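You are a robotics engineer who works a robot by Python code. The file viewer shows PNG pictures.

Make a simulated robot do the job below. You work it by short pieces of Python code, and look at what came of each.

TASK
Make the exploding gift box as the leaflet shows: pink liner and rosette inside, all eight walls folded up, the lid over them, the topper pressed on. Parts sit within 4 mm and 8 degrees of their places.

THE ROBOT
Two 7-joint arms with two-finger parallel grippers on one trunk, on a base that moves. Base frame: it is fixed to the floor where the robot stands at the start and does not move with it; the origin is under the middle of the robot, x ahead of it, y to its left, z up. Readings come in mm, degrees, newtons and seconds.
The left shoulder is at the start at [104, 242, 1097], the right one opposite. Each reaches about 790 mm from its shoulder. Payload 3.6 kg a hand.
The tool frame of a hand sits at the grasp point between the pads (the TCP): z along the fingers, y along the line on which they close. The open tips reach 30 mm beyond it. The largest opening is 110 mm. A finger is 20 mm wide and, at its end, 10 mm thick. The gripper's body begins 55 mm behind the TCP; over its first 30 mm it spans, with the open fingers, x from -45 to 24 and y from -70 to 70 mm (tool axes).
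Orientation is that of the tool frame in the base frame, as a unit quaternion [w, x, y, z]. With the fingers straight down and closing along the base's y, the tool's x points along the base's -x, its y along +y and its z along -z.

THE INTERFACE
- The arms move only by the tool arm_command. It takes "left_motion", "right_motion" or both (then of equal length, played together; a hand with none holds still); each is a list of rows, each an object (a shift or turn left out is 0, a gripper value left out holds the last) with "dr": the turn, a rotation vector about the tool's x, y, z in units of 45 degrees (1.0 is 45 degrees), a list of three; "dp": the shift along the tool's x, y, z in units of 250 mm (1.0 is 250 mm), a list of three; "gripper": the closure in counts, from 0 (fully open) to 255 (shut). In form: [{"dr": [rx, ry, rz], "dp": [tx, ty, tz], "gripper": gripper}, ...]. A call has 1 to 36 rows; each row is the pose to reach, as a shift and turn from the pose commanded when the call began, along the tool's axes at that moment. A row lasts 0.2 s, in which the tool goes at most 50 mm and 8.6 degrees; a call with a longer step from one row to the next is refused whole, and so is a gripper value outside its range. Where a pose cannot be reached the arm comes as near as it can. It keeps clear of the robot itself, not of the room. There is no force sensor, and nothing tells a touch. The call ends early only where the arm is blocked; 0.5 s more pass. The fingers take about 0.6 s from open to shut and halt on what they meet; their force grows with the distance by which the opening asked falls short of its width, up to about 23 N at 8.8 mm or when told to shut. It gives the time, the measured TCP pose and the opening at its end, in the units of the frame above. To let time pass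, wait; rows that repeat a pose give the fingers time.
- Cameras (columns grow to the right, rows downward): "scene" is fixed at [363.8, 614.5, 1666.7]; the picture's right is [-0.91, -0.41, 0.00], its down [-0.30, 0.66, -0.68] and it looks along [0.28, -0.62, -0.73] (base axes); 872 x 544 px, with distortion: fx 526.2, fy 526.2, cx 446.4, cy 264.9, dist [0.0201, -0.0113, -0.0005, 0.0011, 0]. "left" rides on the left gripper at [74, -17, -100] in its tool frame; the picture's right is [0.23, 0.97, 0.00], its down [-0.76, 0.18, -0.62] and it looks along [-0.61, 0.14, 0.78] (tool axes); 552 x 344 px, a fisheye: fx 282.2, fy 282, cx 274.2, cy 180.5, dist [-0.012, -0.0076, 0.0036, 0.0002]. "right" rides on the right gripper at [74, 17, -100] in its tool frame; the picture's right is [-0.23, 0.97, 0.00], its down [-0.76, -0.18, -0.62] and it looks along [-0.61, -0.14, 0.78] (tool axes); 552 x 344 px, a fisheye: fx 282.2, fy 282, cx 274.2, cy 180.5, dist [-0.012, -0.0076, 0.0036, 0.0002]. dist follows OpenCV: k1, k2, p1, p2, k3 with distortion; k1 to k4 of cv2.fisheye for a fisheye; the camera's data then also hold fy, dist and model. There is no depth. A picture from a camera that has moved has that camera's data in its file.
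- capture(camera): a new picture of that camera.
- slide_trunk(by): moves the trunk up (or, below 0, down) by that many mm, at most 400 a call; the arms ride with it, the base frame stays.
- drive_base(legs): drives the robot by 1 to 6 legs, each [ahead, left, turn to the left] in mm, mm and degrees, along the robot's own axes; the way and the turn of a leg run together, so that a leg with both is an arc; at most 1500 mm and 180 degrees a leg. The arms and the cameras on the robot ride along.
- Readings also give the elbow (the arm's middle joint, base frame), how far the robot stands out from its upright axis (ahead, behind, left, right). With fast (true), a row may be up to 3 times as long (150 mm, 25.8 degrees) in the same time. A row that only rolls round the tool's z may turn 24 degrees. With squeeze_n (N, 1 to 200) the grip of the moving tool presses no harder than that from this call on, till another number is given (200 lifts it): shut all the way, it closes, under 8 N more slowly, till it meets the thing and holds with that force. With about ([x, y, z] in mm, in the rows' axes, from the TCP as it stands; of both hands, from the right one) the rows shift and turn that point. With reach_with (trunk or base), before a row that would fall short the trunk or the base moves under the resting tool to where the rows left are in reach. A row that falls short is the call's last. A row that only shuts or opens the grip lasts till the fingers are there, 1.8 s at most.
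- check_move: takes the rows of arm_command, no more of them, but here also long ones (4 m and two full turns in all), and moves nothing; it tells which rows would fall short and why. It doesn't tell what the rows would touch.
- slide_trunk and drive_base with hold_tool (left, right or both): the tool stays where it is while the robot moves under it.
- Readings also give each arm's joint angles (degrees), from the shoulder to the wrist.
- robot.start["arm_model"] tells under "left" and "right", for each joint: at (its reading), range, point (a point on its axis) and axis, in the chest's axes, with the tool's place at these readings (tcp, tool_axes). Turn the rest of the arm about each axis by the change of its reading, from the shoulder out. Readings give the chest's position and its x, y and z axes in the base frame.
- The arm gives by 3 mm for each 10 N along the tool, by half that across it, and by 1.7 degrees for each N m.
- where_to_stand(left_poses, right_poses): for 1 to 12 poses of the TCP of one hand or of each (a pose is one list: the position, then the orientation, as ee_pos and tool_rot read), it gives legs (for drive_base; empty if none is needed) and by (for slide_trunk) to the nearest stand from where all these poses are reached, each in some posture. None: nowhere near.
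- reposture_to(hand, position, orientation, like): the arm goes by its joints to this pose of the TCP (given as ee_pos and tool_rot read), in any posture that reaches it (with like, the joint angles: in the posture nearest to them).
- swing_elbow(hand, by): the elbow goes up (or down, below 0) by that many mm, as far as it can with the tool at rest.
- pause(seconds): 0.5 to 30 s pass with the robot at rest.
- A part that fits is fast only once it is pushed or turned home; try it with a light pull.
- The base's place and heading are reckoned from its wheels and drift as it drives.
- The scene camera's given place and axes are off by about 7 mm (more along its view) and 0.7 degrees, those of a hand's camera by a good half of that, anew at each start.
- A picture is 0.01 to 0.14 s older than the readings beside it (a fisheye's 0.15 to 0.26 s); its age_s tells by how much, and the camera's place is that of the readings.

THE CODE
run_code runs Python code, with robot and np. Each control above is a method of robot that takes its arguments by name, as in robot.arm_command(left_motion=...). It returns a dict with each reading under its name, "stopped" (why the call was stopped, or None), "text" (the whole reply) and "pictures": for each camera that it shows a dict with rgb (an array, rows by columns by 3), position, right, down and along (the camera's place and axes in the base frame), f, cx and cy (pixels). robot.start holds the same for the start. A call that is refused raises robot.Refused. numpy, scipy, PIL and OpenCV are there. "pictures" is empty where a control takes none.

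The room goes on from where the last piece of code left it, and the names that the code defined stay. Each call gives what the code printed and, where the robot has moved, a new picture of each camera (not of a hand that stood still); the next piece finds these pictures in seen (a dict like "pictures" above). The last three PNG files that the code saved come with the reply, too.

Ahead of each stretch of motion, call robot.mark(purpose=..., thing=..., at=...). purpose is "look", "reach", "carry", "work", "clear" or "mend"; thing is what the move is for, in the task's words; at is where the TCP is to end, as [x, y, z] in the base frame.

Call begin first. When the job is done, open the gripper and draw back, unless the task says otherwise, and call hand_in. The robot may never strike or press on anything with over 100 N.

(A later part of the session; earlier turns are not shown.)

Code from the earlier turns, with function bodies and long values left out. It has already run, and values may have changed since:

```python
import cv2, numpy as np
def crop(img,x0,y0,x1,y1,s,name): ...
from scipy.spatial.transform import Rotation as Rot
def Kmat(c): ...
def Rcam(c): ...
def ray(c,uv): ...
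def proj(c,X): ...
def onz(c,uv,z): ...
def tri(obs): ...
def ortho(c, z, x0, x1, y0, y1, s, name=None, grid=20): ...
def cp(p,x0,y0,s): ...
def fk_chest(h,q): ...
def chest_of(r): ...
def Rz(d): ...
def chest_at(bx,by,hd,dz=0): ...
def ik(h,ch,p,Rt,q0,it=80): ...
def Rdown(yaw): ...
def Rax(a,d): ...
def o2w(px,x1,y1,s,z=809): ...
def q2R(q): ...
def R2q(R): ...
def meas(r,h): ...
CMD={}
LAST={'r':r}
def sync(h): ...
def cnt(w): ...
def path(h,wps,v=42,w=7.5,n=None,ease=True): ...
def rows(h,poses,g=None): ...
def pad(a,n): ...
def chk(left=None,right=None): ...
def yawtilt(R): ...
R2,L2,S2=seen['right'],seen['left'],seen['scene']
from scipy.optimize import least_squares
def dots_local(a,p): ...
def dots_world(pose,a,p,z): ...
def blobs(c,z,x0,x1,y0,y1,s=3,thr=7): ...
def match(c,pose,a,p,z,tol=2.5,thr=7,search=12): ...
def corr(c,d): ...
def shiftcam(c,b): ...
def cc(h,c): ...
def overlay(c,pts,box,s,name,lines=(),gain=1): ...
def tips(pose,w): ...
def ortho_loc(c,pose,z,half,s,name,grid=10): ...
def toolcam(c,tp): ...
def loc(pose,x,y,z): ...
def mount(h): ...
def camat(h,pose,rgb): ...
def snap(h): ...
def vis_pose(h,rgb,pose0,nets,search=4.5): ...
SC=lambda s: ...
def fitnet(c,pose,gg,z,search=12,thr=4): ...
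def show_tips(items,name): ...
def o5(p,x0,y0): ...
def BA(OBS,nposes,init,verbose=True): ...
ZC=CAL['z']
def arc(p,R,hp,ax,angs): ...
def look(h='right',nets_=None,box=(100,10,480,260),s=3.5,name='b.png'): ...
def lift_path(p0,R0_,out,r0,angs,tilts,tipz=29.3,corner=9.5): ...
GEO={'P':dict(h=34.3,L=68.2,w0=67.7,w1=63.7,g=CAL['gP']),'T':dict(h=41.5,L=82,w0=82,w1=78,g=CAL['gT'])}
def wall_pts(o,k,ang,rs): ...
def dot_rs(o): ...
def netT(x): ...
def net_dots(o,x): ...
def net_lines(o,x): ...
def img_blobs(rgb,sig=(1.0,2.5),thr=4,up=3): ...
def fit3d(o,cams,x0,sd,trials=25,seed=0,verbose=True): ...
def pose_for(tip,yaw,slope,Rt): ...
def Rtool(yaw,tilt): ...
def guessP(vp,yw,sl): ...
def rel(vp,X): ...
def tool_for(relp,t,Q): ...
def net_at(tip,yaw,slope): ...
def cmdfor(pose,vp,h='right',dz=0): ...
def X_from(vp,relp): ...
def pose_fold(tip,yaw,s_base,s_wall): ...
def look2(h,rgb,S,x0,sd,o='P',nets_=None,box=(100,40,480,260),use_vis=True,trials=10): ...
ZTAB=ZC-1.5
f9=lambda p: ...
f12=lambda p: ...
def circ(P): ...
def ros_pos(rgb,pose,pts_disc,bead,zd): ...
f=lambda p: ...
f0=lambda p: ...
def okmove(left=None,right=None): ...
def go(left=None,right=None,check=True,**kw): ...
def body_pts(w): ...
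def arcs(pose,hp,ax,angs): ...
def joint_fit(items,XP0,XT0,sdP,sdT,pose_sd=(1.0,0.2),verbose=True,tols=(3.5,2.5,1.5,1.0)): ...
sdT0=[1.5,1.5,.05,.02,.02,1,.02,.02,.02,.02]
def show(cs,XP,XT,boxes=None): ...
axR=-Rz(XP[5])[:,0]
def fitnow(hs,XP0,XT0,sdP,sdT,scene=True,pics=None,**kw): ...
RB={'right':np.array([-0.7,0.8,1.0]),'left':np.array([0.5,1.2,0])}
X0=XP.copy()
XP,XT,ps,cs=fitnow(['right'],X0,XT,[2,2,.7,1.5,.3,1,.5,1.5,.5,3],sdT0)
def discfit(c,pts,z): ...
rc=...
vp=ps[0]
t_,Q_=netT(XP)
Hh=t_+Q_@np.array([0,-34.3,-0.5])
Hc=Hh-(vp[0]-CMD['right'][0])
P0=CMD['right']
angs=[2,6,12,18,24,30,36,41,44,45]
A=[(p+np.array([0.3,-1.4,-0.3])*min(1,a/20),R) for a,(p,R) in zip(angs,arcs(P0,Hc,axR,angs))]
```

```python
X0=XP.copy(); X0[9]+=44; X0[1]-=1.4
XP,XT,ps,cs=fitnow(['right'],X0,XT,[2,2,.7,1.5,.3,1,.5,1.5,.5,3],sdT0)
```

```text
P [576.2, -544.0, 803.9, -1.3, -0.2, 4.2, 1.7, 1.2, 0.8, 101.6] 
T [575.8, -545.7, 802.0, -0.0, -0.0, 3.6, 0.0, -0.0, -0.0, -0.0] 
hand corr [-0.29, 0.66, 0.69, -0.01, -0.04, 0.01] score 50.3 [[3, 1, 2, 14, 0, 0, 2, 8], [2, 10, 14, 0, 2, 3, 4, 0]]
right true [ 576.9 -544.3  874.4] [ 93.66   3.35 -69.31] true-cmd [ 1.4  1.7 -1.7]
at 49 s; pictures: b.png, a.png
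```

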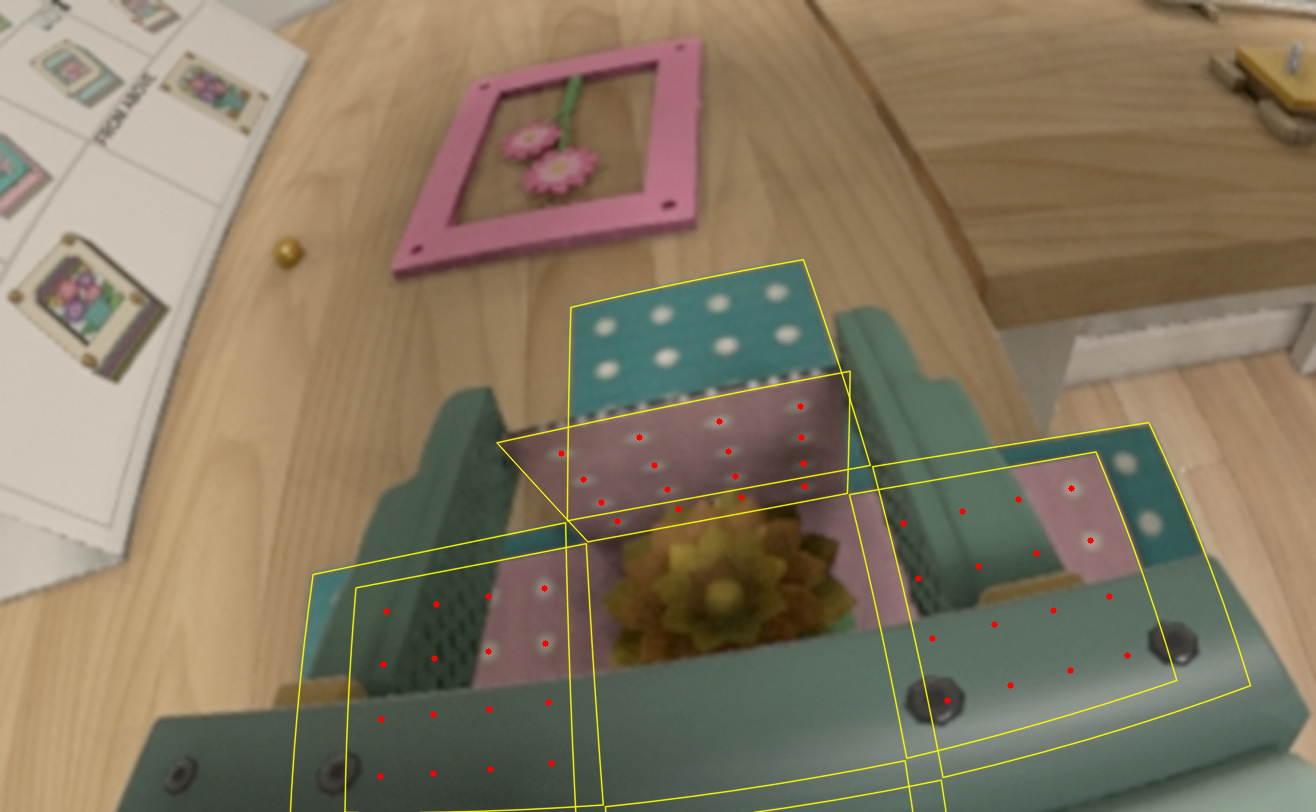

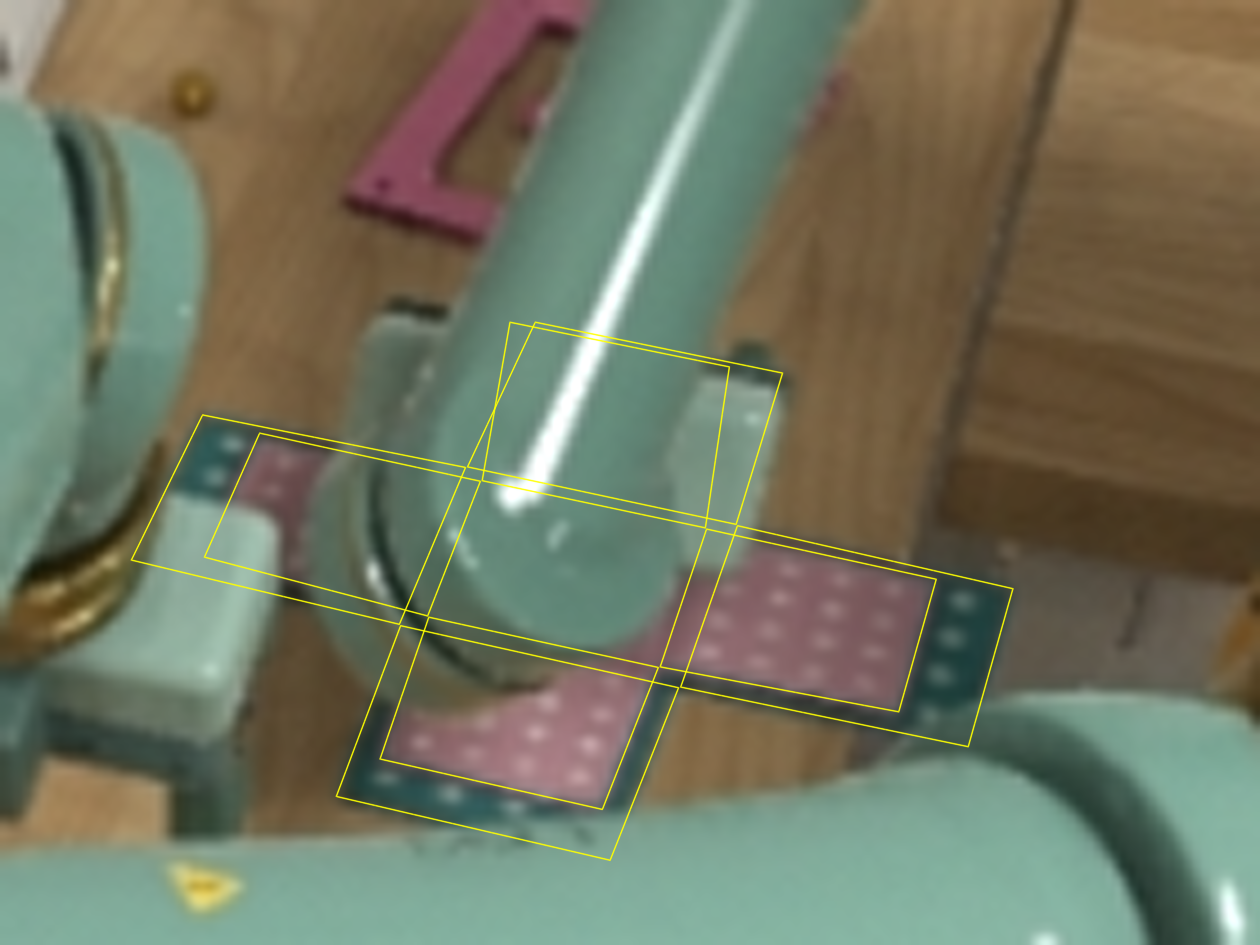

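```python
XPheld=XP.copy()
robot.mark(purpose='clear',thing='pink liner wall',at=[float(x) for x in CMD['right'][0]])
r=go(right=[CMD['right']]*3,gr=[cnt(64),cnt(68),cnt(72)],check=False)
```

```text
right t 49.9 pos [ 577.9 -546.2  872.7] err [ 2.3 -0.2 -3.3] rot err [ 0.1  0.3 -0.3] w 72.7 q [116.2, -14.4, -135.1, 95.0, 145.8, -143.1, 45.8] elb [501.1, -556.2, 1150.6]
at 50 s; pictures: scene, right
```

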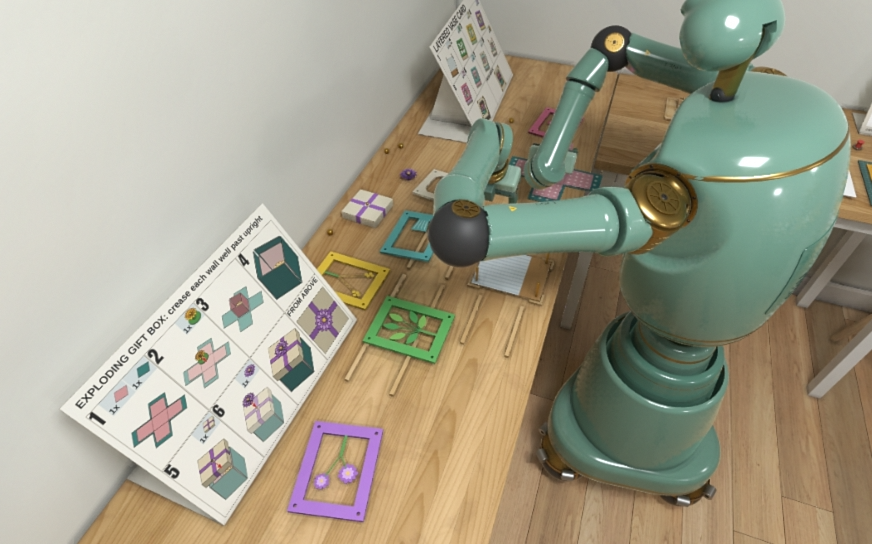

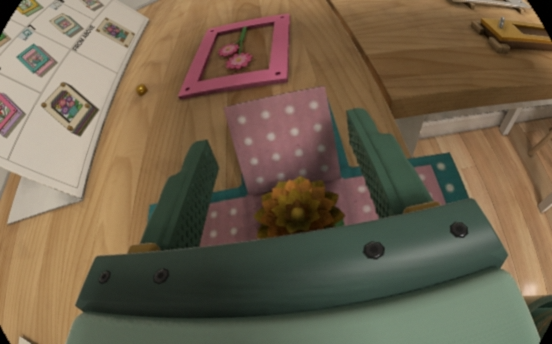

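```python
X0=XP.copy(); X0[9]=80; X0[3]=0; X0[2]=803.5; X0[6:9]=0
XP,XT,ps,cs=fitnow(['right'],X0,XT,[2,2,.3,.5,.3,1,.5,1.,.5,8],sdT0)
```

```text
P [576.2, -543.6, 803.5, 0.1, -0.4, 4.1, 1.0, 0.3, 0.5, 66.0] 
T [575.8, -545.9, 802.0, -0.0, -0.0, 3.6, 0.0, -0.0, 0.0, -0.0] 
hand corr [-0.43, 0.82, 0.27, -0.06, -0.02, 0.05] score 44.5 [[4, 0, 3, 16, 0, 0, 2, 0], [1, 10, 13, 0, 2, 2, 4, 0]]
right true [ 576.8 -544.6  874. ] [ 93.6    3.15 -69.68] true-cmd [ 1.2  1.5 -2.1]
at 50 s; pictures: b.png, a.png
```

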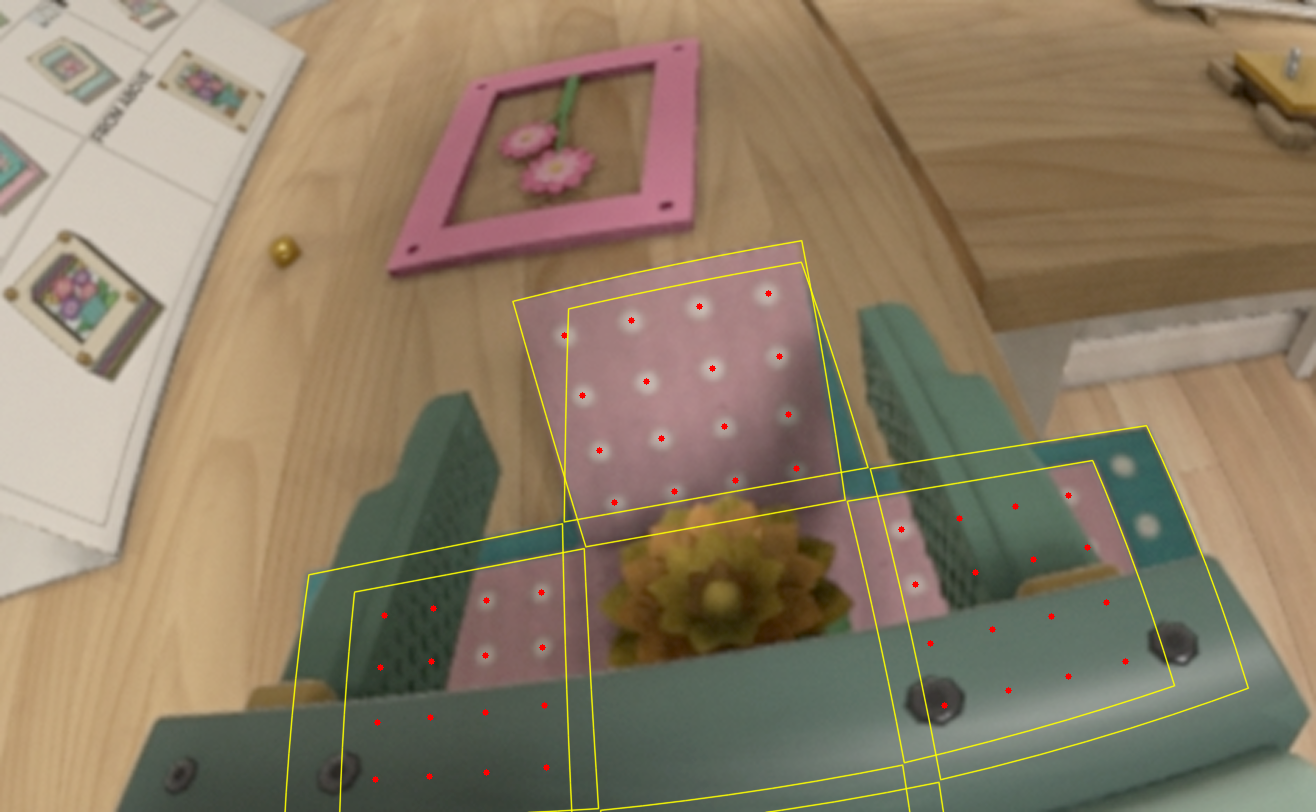

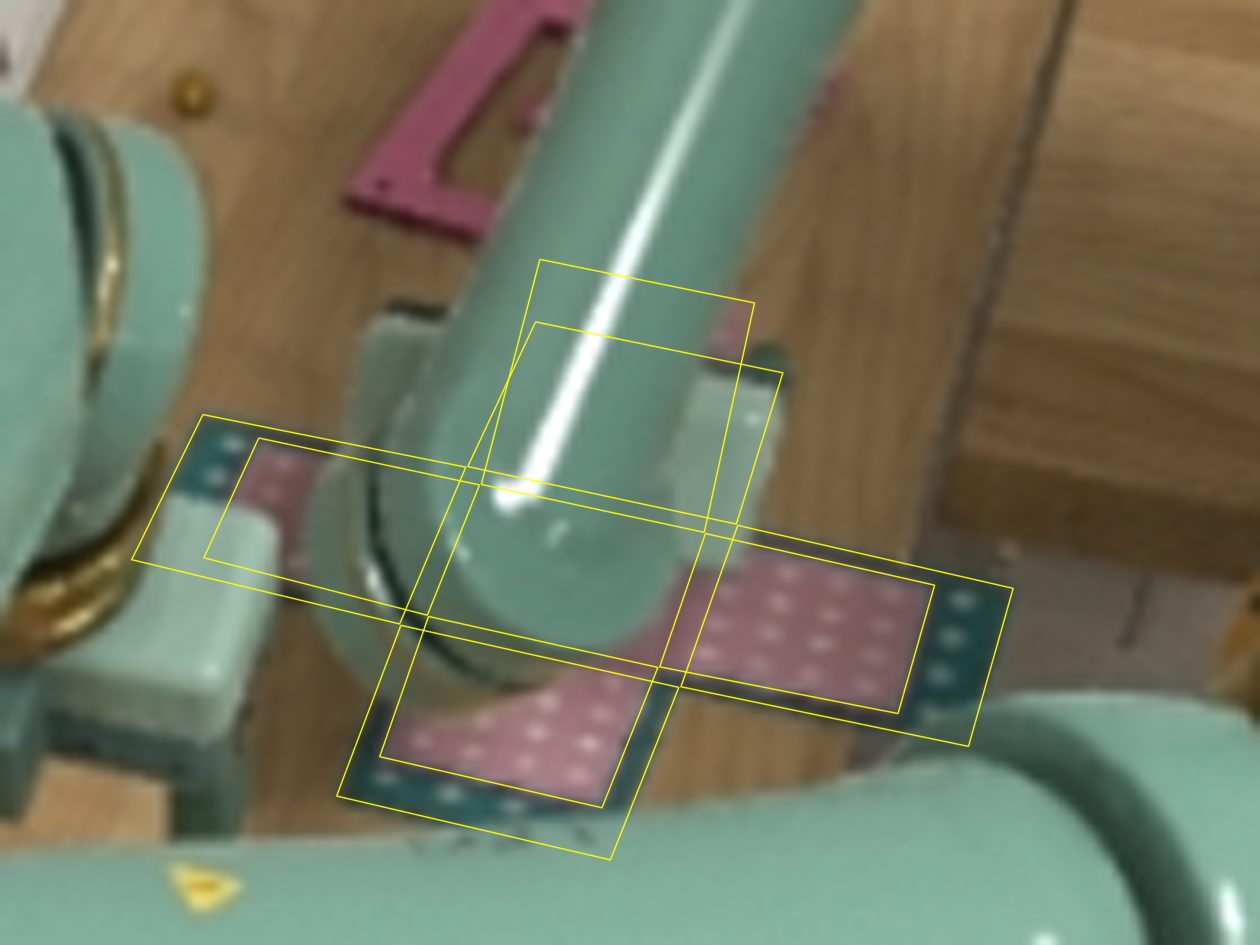

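```python
r=robot.pause(seconds=1.5); LAST['r']=r
pics={'right':snap('right'),'scene':snap('scene')}
XP,XT,ps,cs=fitnow(['right'],XP,XT,[1,1,.3,.5,.3,1,.5,1.,.5,4],sdT0,pics=pics)
# lid and topper as seen so far
ortho(SC(S2),ZTAB+22,880,1030,-290,-140,7,'c.png',10)
```

```text
P [576.2, -543.5, 803.4, 0.1, -0.4, 4.1, 1.4, 0.4, 0.7, 65.7] 
T [575.7, -545.8, 802.0, -0.0, -0.0, 3.6, 0.0, -0.0, 0.0, -0.0] 
hand corr [-0.44, 0.85, 0.32, -0.06, -0.03, 0.05] score 44.8 [[4, 0, 3, 16, 0, 0, 2, 0], [1, 10, 13, 0, 2, 2, 4, 0]]
right true [ 576.8 -544.6  874. ] [ 93.61   3.15 -69.67] true-cmd [ 1.2  1.5 -2. ]
at 51 s; pictures: scene, b.png, a.png, c.png
```

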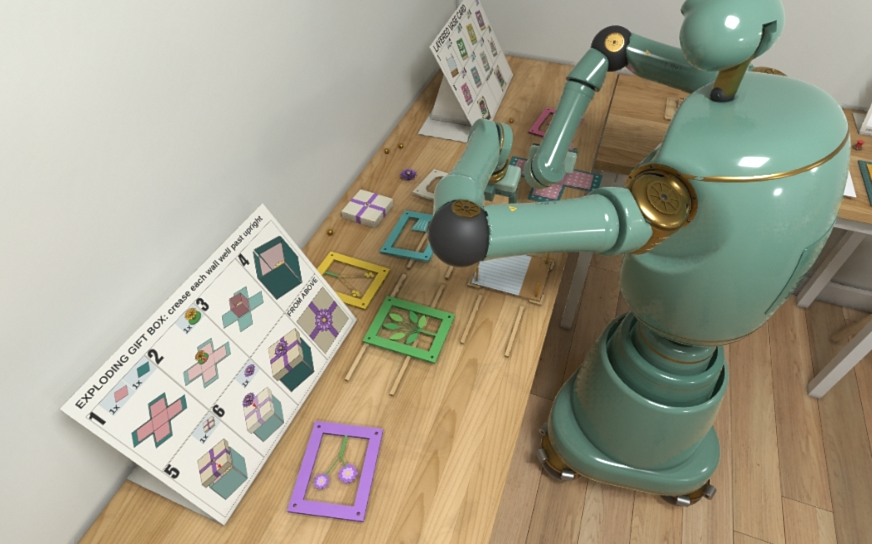

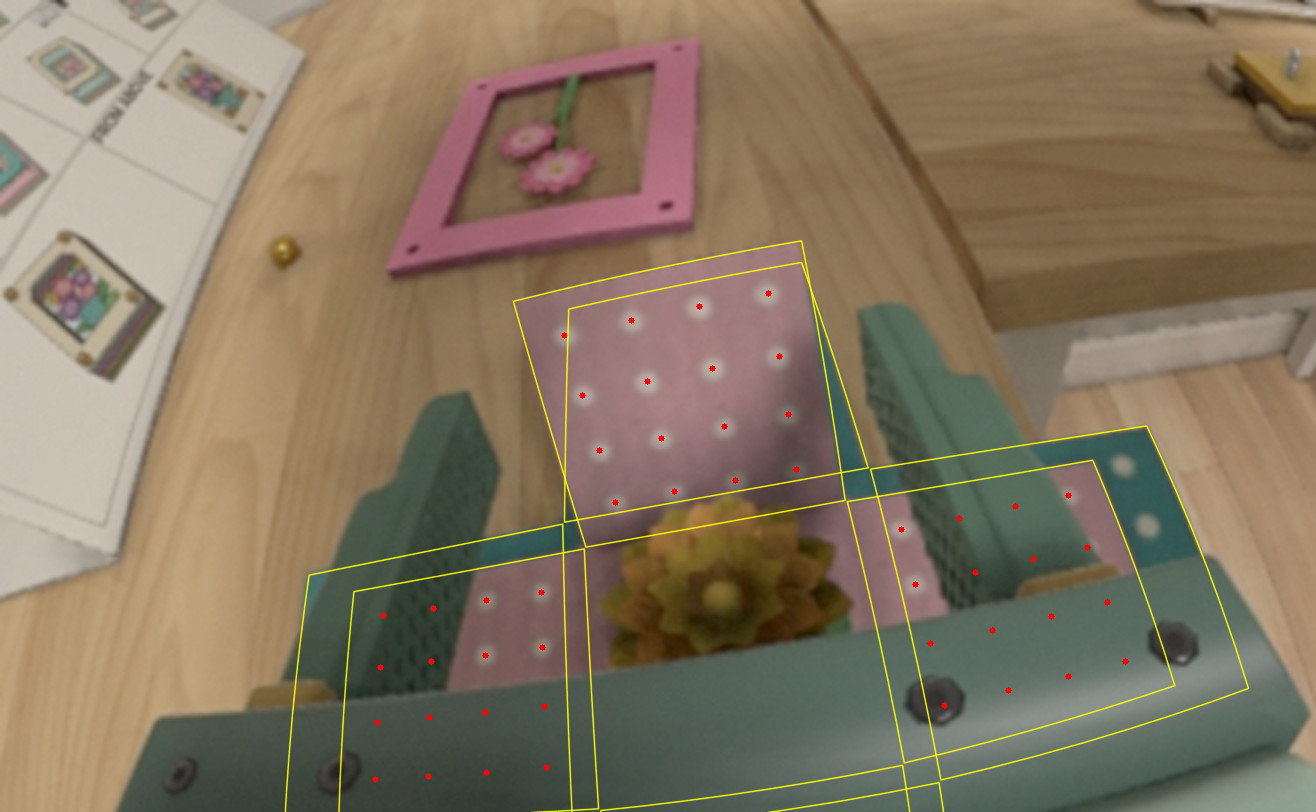

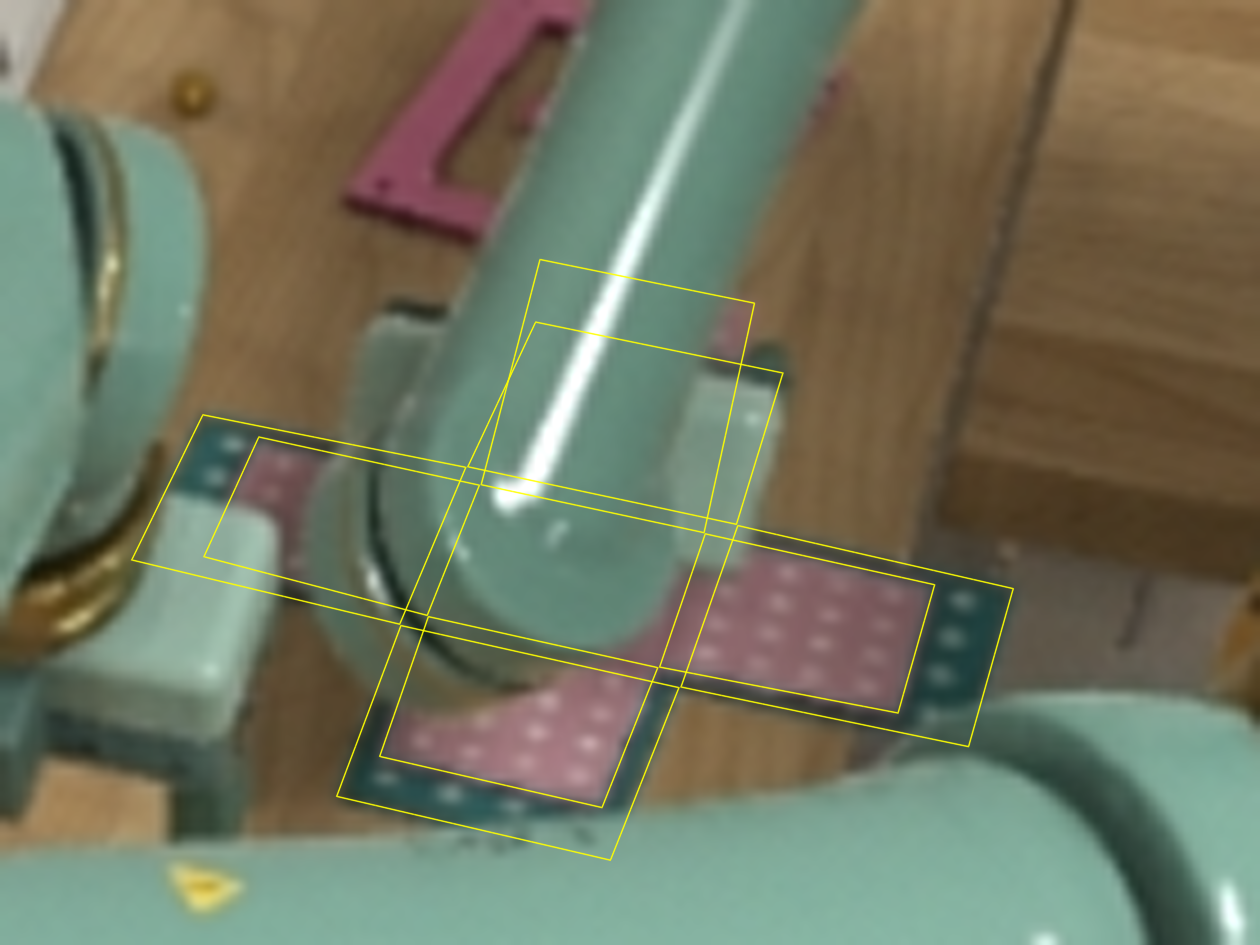

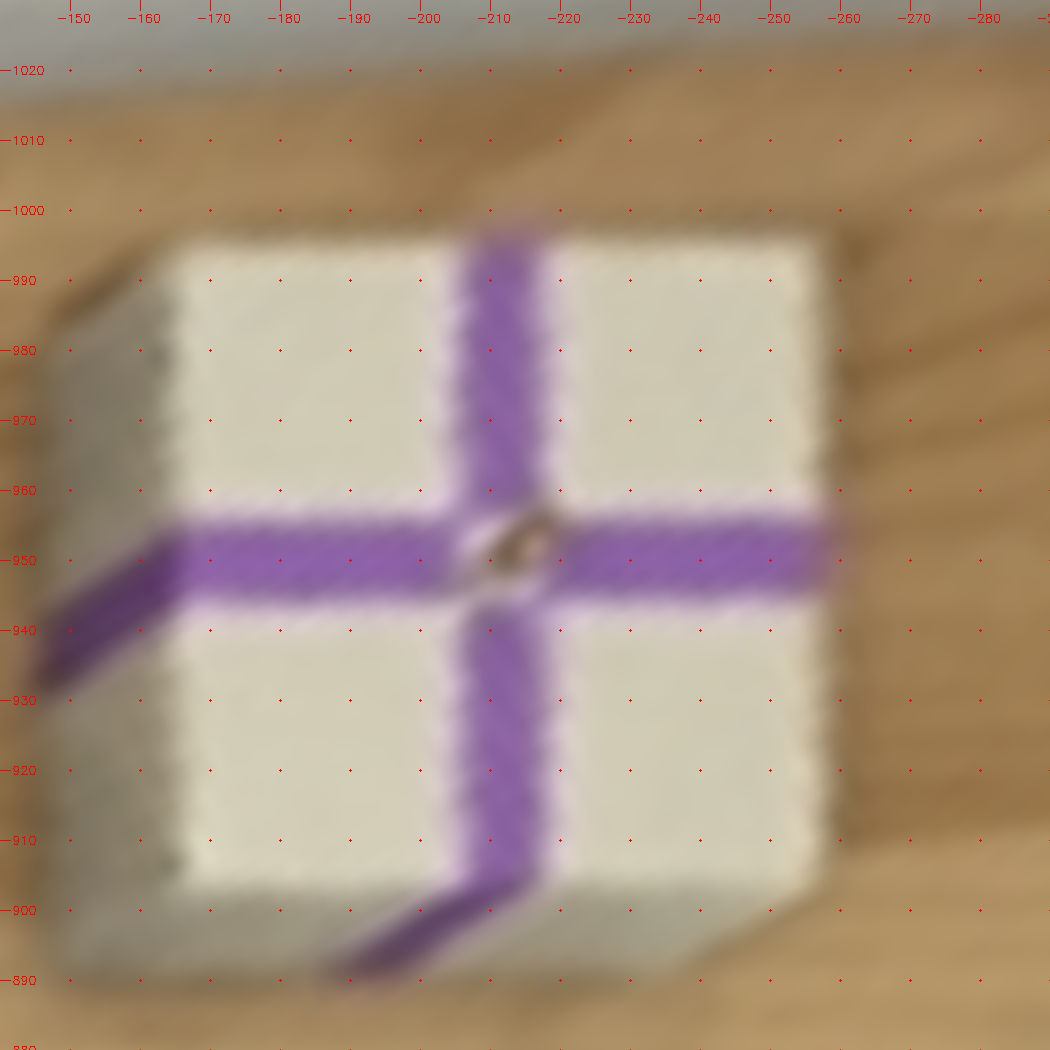

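```python
UP=np.array([0,0,1.])
def wall_frame(o,X,k):
    yaw=X[5]+90*k; out=Rz(yaw)[:,0]; H=np.array([X[0],X[1],ZC+(1.5 if o=='P' else 0)])+out*GEO[o]['h']
    return yaw,out,H,np.cross(UP,out)
def edge_pose(o,X,k,theta,beta,rc,d,cam_out=True,dz=0):
    """true tool pose for an edge grip: wall at theta, pad end inclined by beta, its hinge-side corner at rc and d below the wall's face"""
    yaw,out,H,ax=wall_frame(o,X,k)
    R=Rax(ax,beta)@Rdown(yaw+(180 if cam_out else 0))
    C=out*rc-UP*d; p=C-R@np.array([-9.5 if cam_out else 9.5,0,29.3])
    Q=Rax(ax,-theta); return H+Q@p+UP*dz,Q@R
def tocmd(h,pose): return pose[0]-OFFS[h], Rot.from_rotvec(-np.radians(ROFF[h])).as_matrix()@pose[1]
def setoff(h,true):
    OFFS[h]=true[0]-CMD[h][0]; ROFF[h]=np.degrees(Rot.from_matrix(true[1]@CMD[h][1].T).as_rotvec()); print('off',h,OFFS[h].round(1),ROFF[h].round(2))
OFFS={};ROFF={}
setoff('right',ps[0])
g=tocmd('right',edge_pose('P',XP,3,65.8,48,48,3)); print(g[0],yawtilt(g[1]))
robot.mark(purpose='mend',thing='pink liner wall',at=[float(x) for x in g[0]])
A=path('right',[tocmd('right',edge_pose('P',XP,3,83,42,50,2)),g],w=7.5); print(len(A))
r=go(right=A,gr=cnt(74))
```

```text
off right [ 1.2  1.5 -2. ] [ 0.03  0.22 -0.23]
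[ 579.12411649 -601.69196634  878.86323266] [ 94.35   1.54 -17.78]
9
right t 53.7 pos [ 581.  -600.9  875.5] err [ 1.9  0.8 -3.4] rot err [ 0.3 -0.2 -0. ] w 74.2 q [95.4, 33.0, -89.6, 111.9, 119.1, -129.8, 12.0] elb [406.2, -778.5, 1065.8]
at 54 s; pictures: scene, right
```

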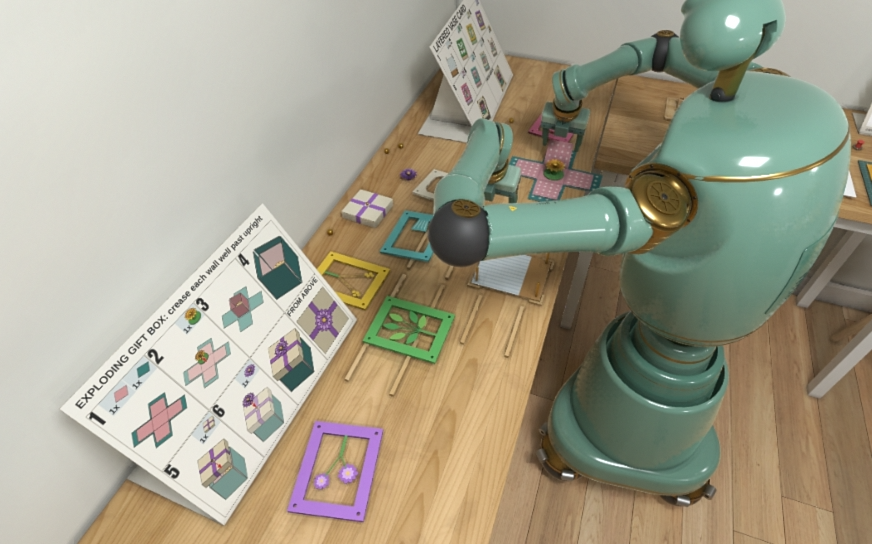

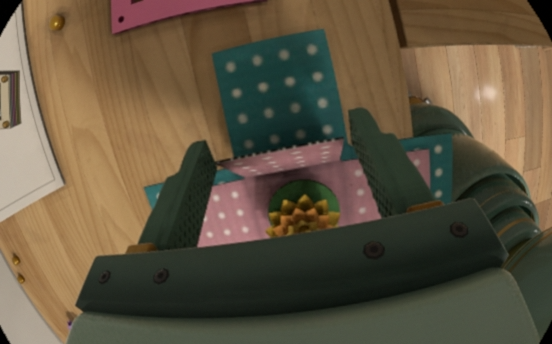

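```python
XP,XT,ps,cs=fitnow(['right'],XP,XT,[1,1,.3,.5,.3,1,.5,1.,.5,2],sdT0)
print('want',edge_pose('P',XP,3,XP[9],48,48,3)[0])
```

```text
P [576.2, -543.0, 803.3, 0.3, -0.3, 4.1, 1.3, 0.8, 1.0, 64.2] 
T [575.8, -545.6, 802.0, -0.0, -0.0, 3.7, 0.0, -0.0, 0.0, -0.0] 
hand corr [-0.0, 0.21, -0.31, -0.36, 0.23, 0.18] score 81.4 [[8, 0, 4, 14, 0, 0, 3, 16], [14, 16, 16, 13, 2, 2, 4, 0]]
right true [ 580.3 -599.9  876.2] [ 94.52   1.6  -17.88] true-cmd [ 1.2  1.8 -2.7]
want [ 580.44404597 -601.64004552  876.19538132]
at 54 s; pictures: b.png, a.png
```

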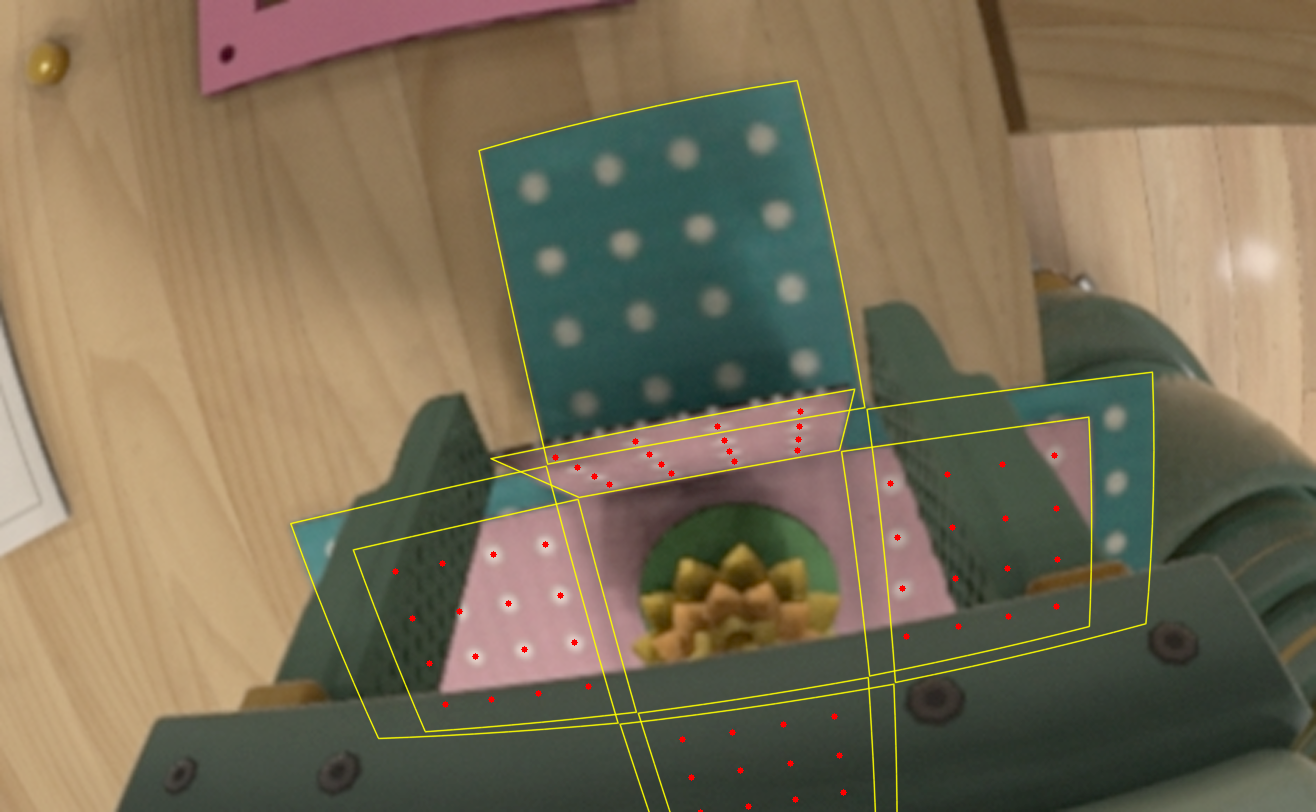

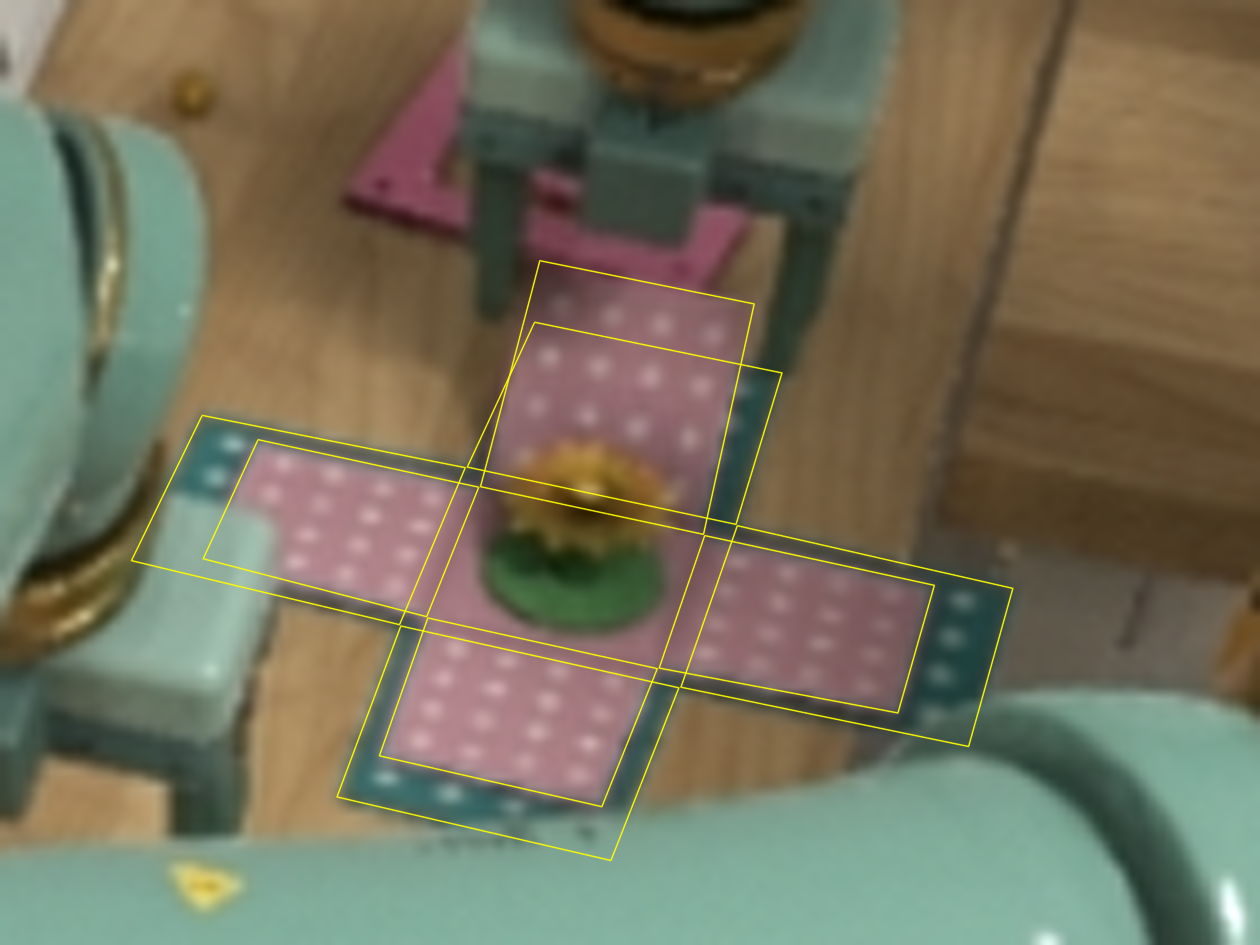

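```python
rc=discfit(cs[0],[cp(p,40,0,2.8) for p in[(640,590),(655,545),(690,513),(740,501),(790,513),(822,545),(836,590)]],XP[2]+0.5); print('rosette rel',(Rz(-XP[5])[:2,:2]@(rc-XP[:2])).round(1))
setoff('right',ps[0])
r=go(right=[CMD['right']]*3,gr=cnt(50),squeeze_n=14,check=False)
yaw,out,H,ax=wall_frame('P',XP,3); Hc=H-[0,0,0.5]-OFFS['right']; P0=CMD['right']
def fold_rows(P0,Hc,ax,angs,shift=(0,0,0),ramp=20):
    return [(p+np.array(shift)*min(1,abs(a)/ramp),R) for a,(p,R) in zip(angs,arcs(P0,Hc,-ax,angs))]
robot.mark(purpose='work',thing='pink liner wall',at=[575,-545,876])
SH=np.array([-0.3,-2.0,0.2])
A=fold_rows(P0,Hc,ax,[2,7,13,19,25,31,37,42,45,46,46,46,46],SH)
r=go(right=A)
```

```text
rosette rel [-1.6  1.2]
off right [ 1.2  1.8 -2.7] [-0.11 -0.01  0.17]
right t 55.0 pos [ 581.5 -599.8  875. ] err [ 2.4  1.9 -3.9] rot err [ 0.2 -0.  -0. ] w 63.7 q [95.5, 33.0, -89.6, 111.8, 119.2, -129.7, 11.9] elb [410.6, -775.9, 1067.1]
right t 57.7 pos [ 577.1 -542.9  869.4] err [ 2.6  1.3 -3.7] rot err [ 0.5 -0.  -0.2] w 63.5 q [115.2, -9.3, -129.9, 98.0, 141.7, -142.0, 45.3] elb [498.6, -584.1, 1146.4]
at 58 s; pictures: scene, right
```

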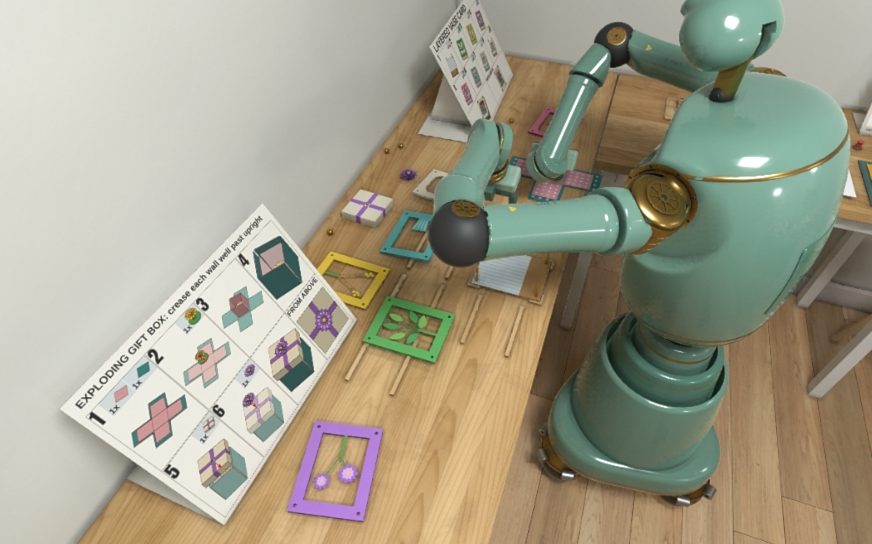

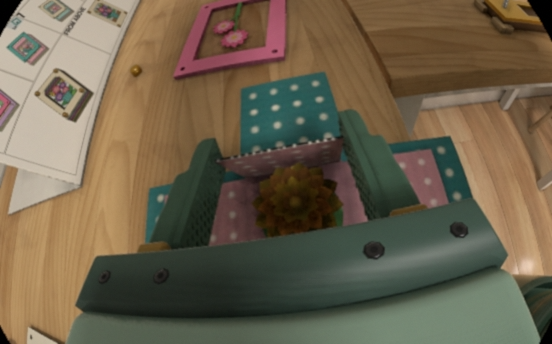

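```python
X0=XP.copy(); X0[9]+=45; X0[1]-=2; X0[3]=-0.7
XP,XT,ps,cs=fitnow(['right'],X0,XT,[2,2,.7,1.5,.3,1,.5,1.5,.5,3],sdT0)
import shutil; shutil.copy('b.png','c.png'); XPmax=XP.copy()
A=fold_rows(P0,Hc,ax,[44,39,33,28,25,24],SH)
r=go(right=A)
```

```text
P [576.6, -543.6, 803.5, -1.1, -0.6, 3.7, 1.4, 1.4, 0.9, 108.2] 
T [575.7, -546.7, 802.0, -0.0, -0.0, 3.4, 0.0, -0.0, 0.0, -0.0] 
hand corr [0.14, 0.06, 0.54, -0.18, 0.05, 0.09] score 62.4 [[4, 0, 4, 10, 1, 0, 3, 16], [3, 15, 16, 1, 2, 3, 3, 0]]
right true [ 576.5 -542.   870.9] [ 94.32   3.87 -63.23] true-cmd [ 2.   2.2 -2.1]
right t 59.2 pos [ 579.4 -570.3  879.8] err [ 2.9  1.7 -2.2] rot err [-0.1 -0.2 -0. ] w 63.5 q [112.1, 12.6, -114.2, 108.7, 128.2, -134.6, 32.3] elb [472.0, -694.2, 1135.3]
at 59 s; pictures: scene, right, b.png, a.png, c.png
```

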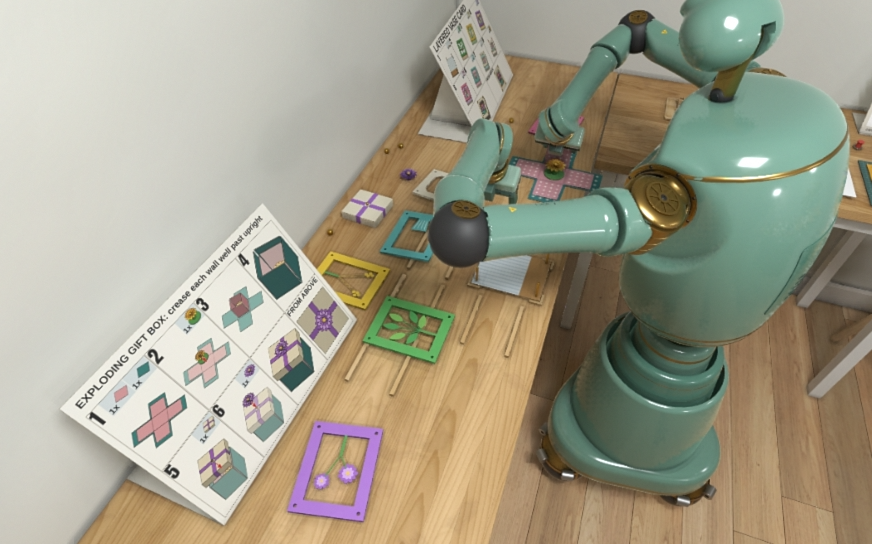

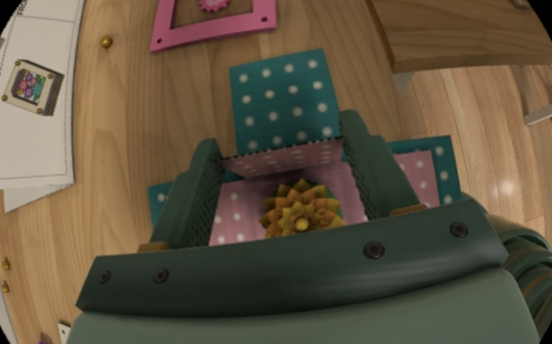

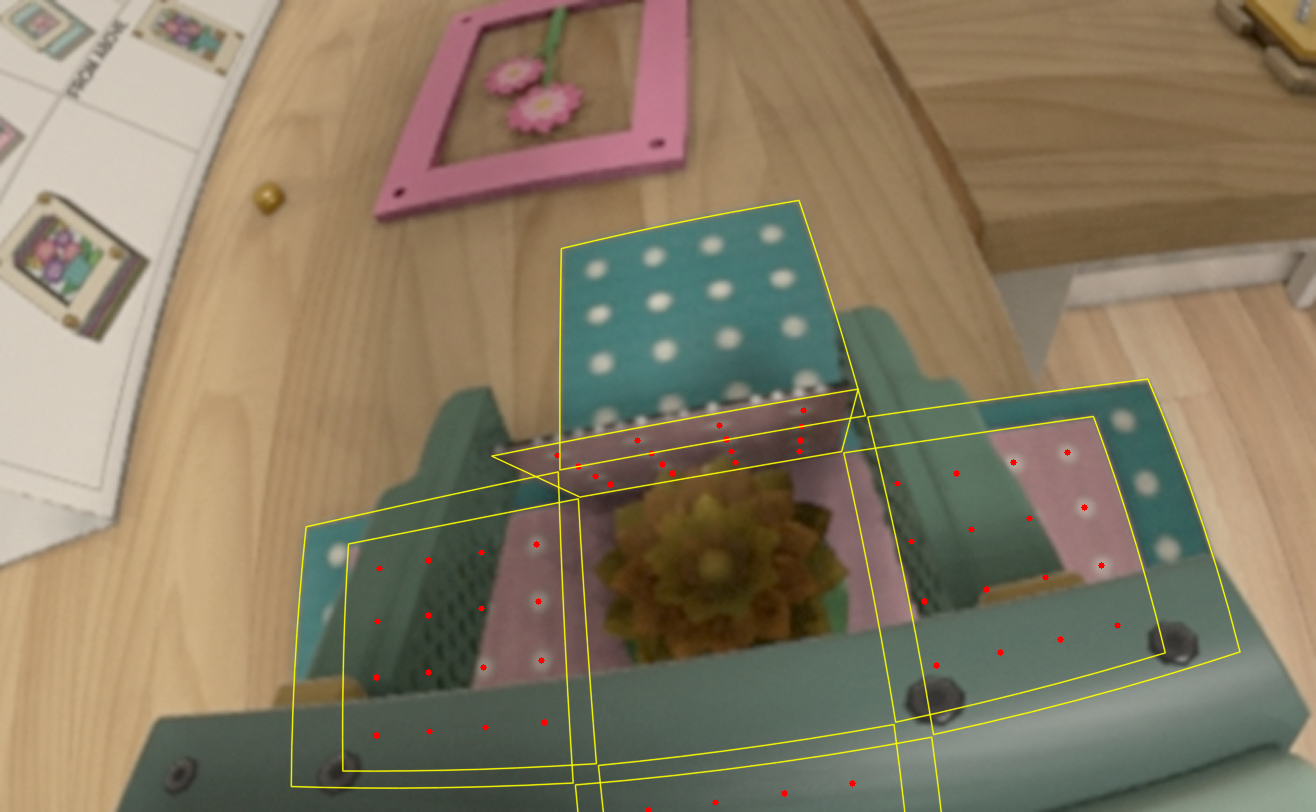

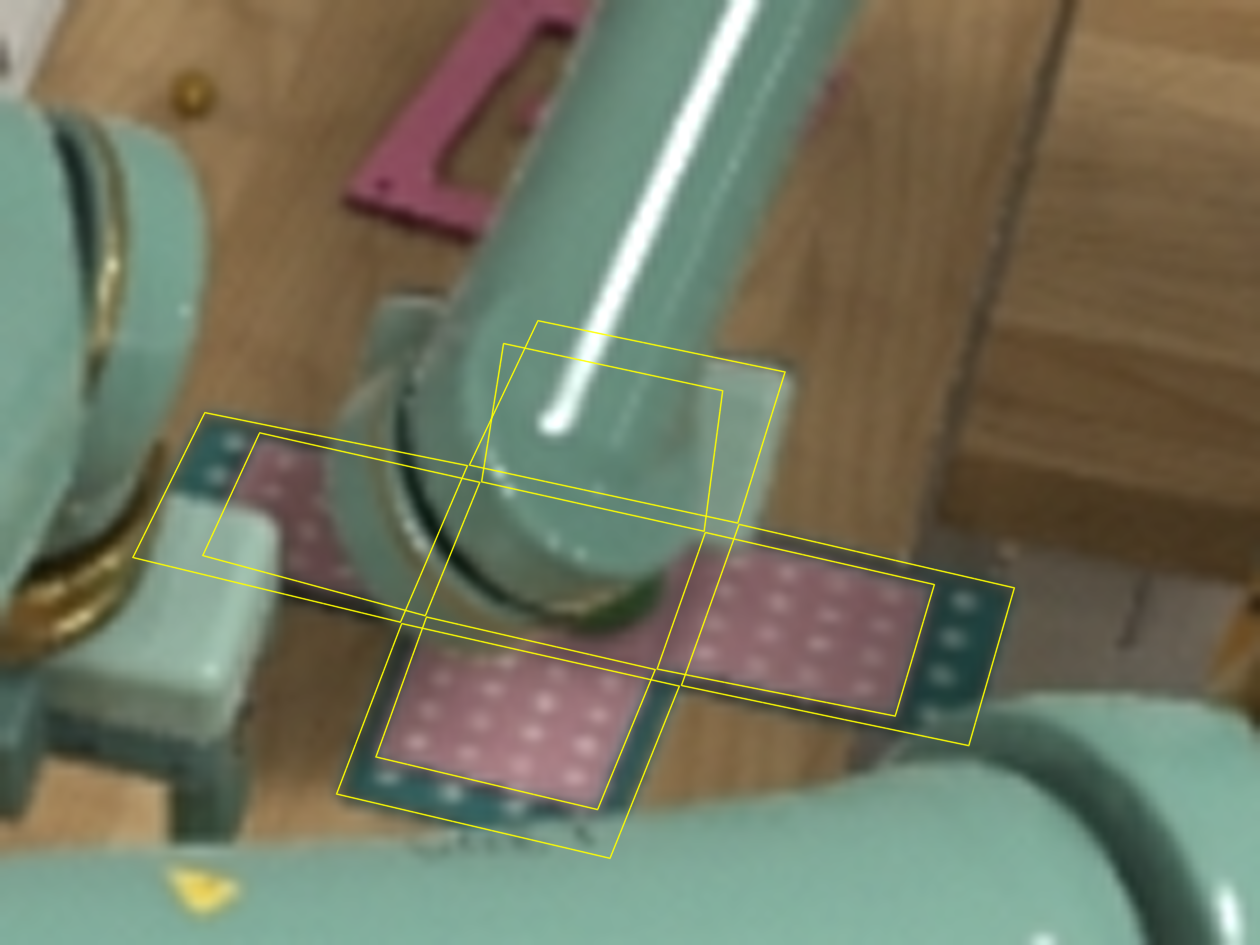

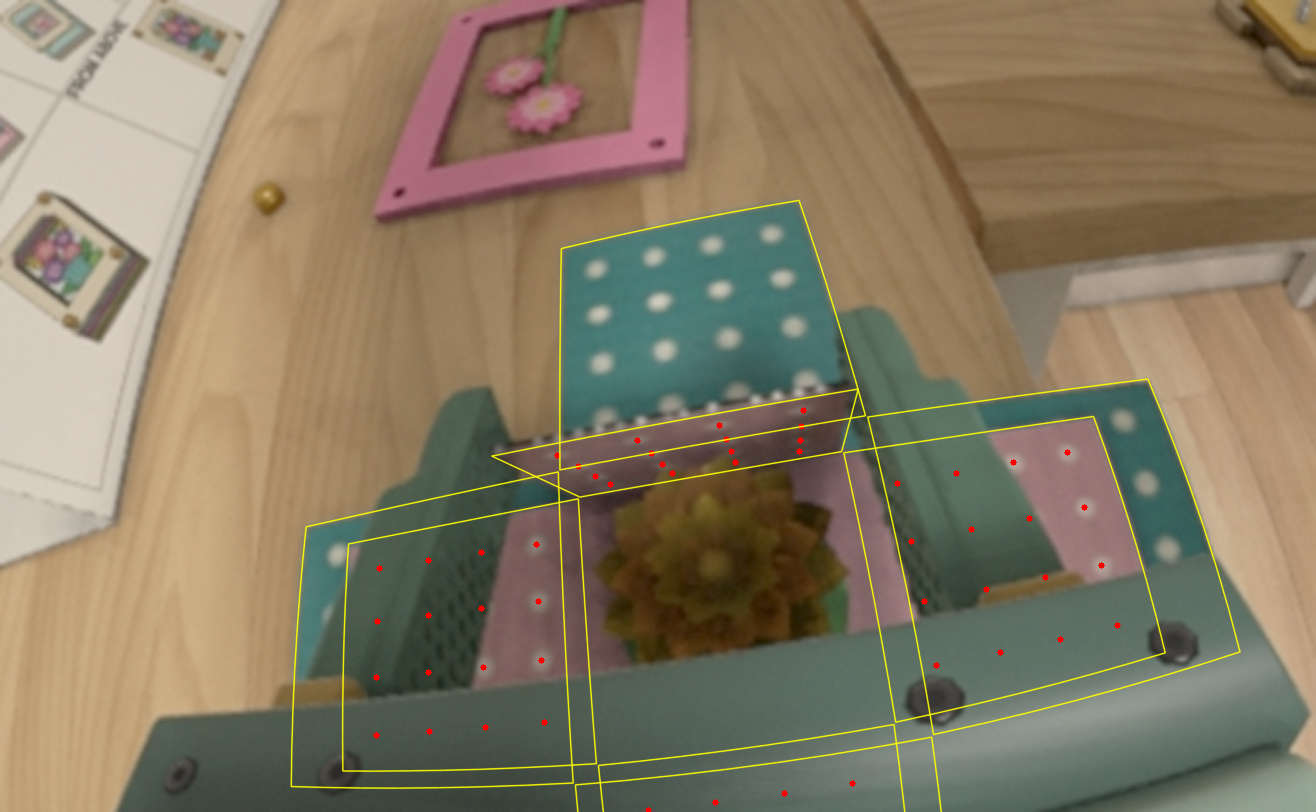

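```python
X0=XP.copy(); X0[9]-=22
XP,XT,ps,cs=fitnow(['right'],X0,XT,[2,2,.7,1.5,.3,1,.5,1.5,.5,3],sdT0)
def relPT(): 
    d=Rz(-XT[5])@(XP[:3]-XT[:3]); print('pink rel teal',d.round(1),round(XP[5]-XT[5],1)); return d
relPT()
```

```text
P [575.5, -543.4, 804.1, -1.1, -0.4, 3.9, 0.9, 1.4, 1.1, 86.4] 
T [575.2, -546.5, 802.0, -0.0, -0.0, 3.4, 0.0, -0.0, 0.0, -0.0] 
hand corr [-1.4, 0.78, -0.5, -0.6, 0.08, 0.06] score 74.7 [[5, 0, 3, 14, 1, 0, 3, 16], [14, 16, 16, 2, 2, 3, 4, 0]]
right true [ 577.3 -568.7  880.3] [ 94.44   3.14 -42.33] true-cmd [ 0.8  3.3 -1.7]
pink rel teal [0.4 3.1 2.2] 0.5
at 59 s; pictures: b.png, a.png
```

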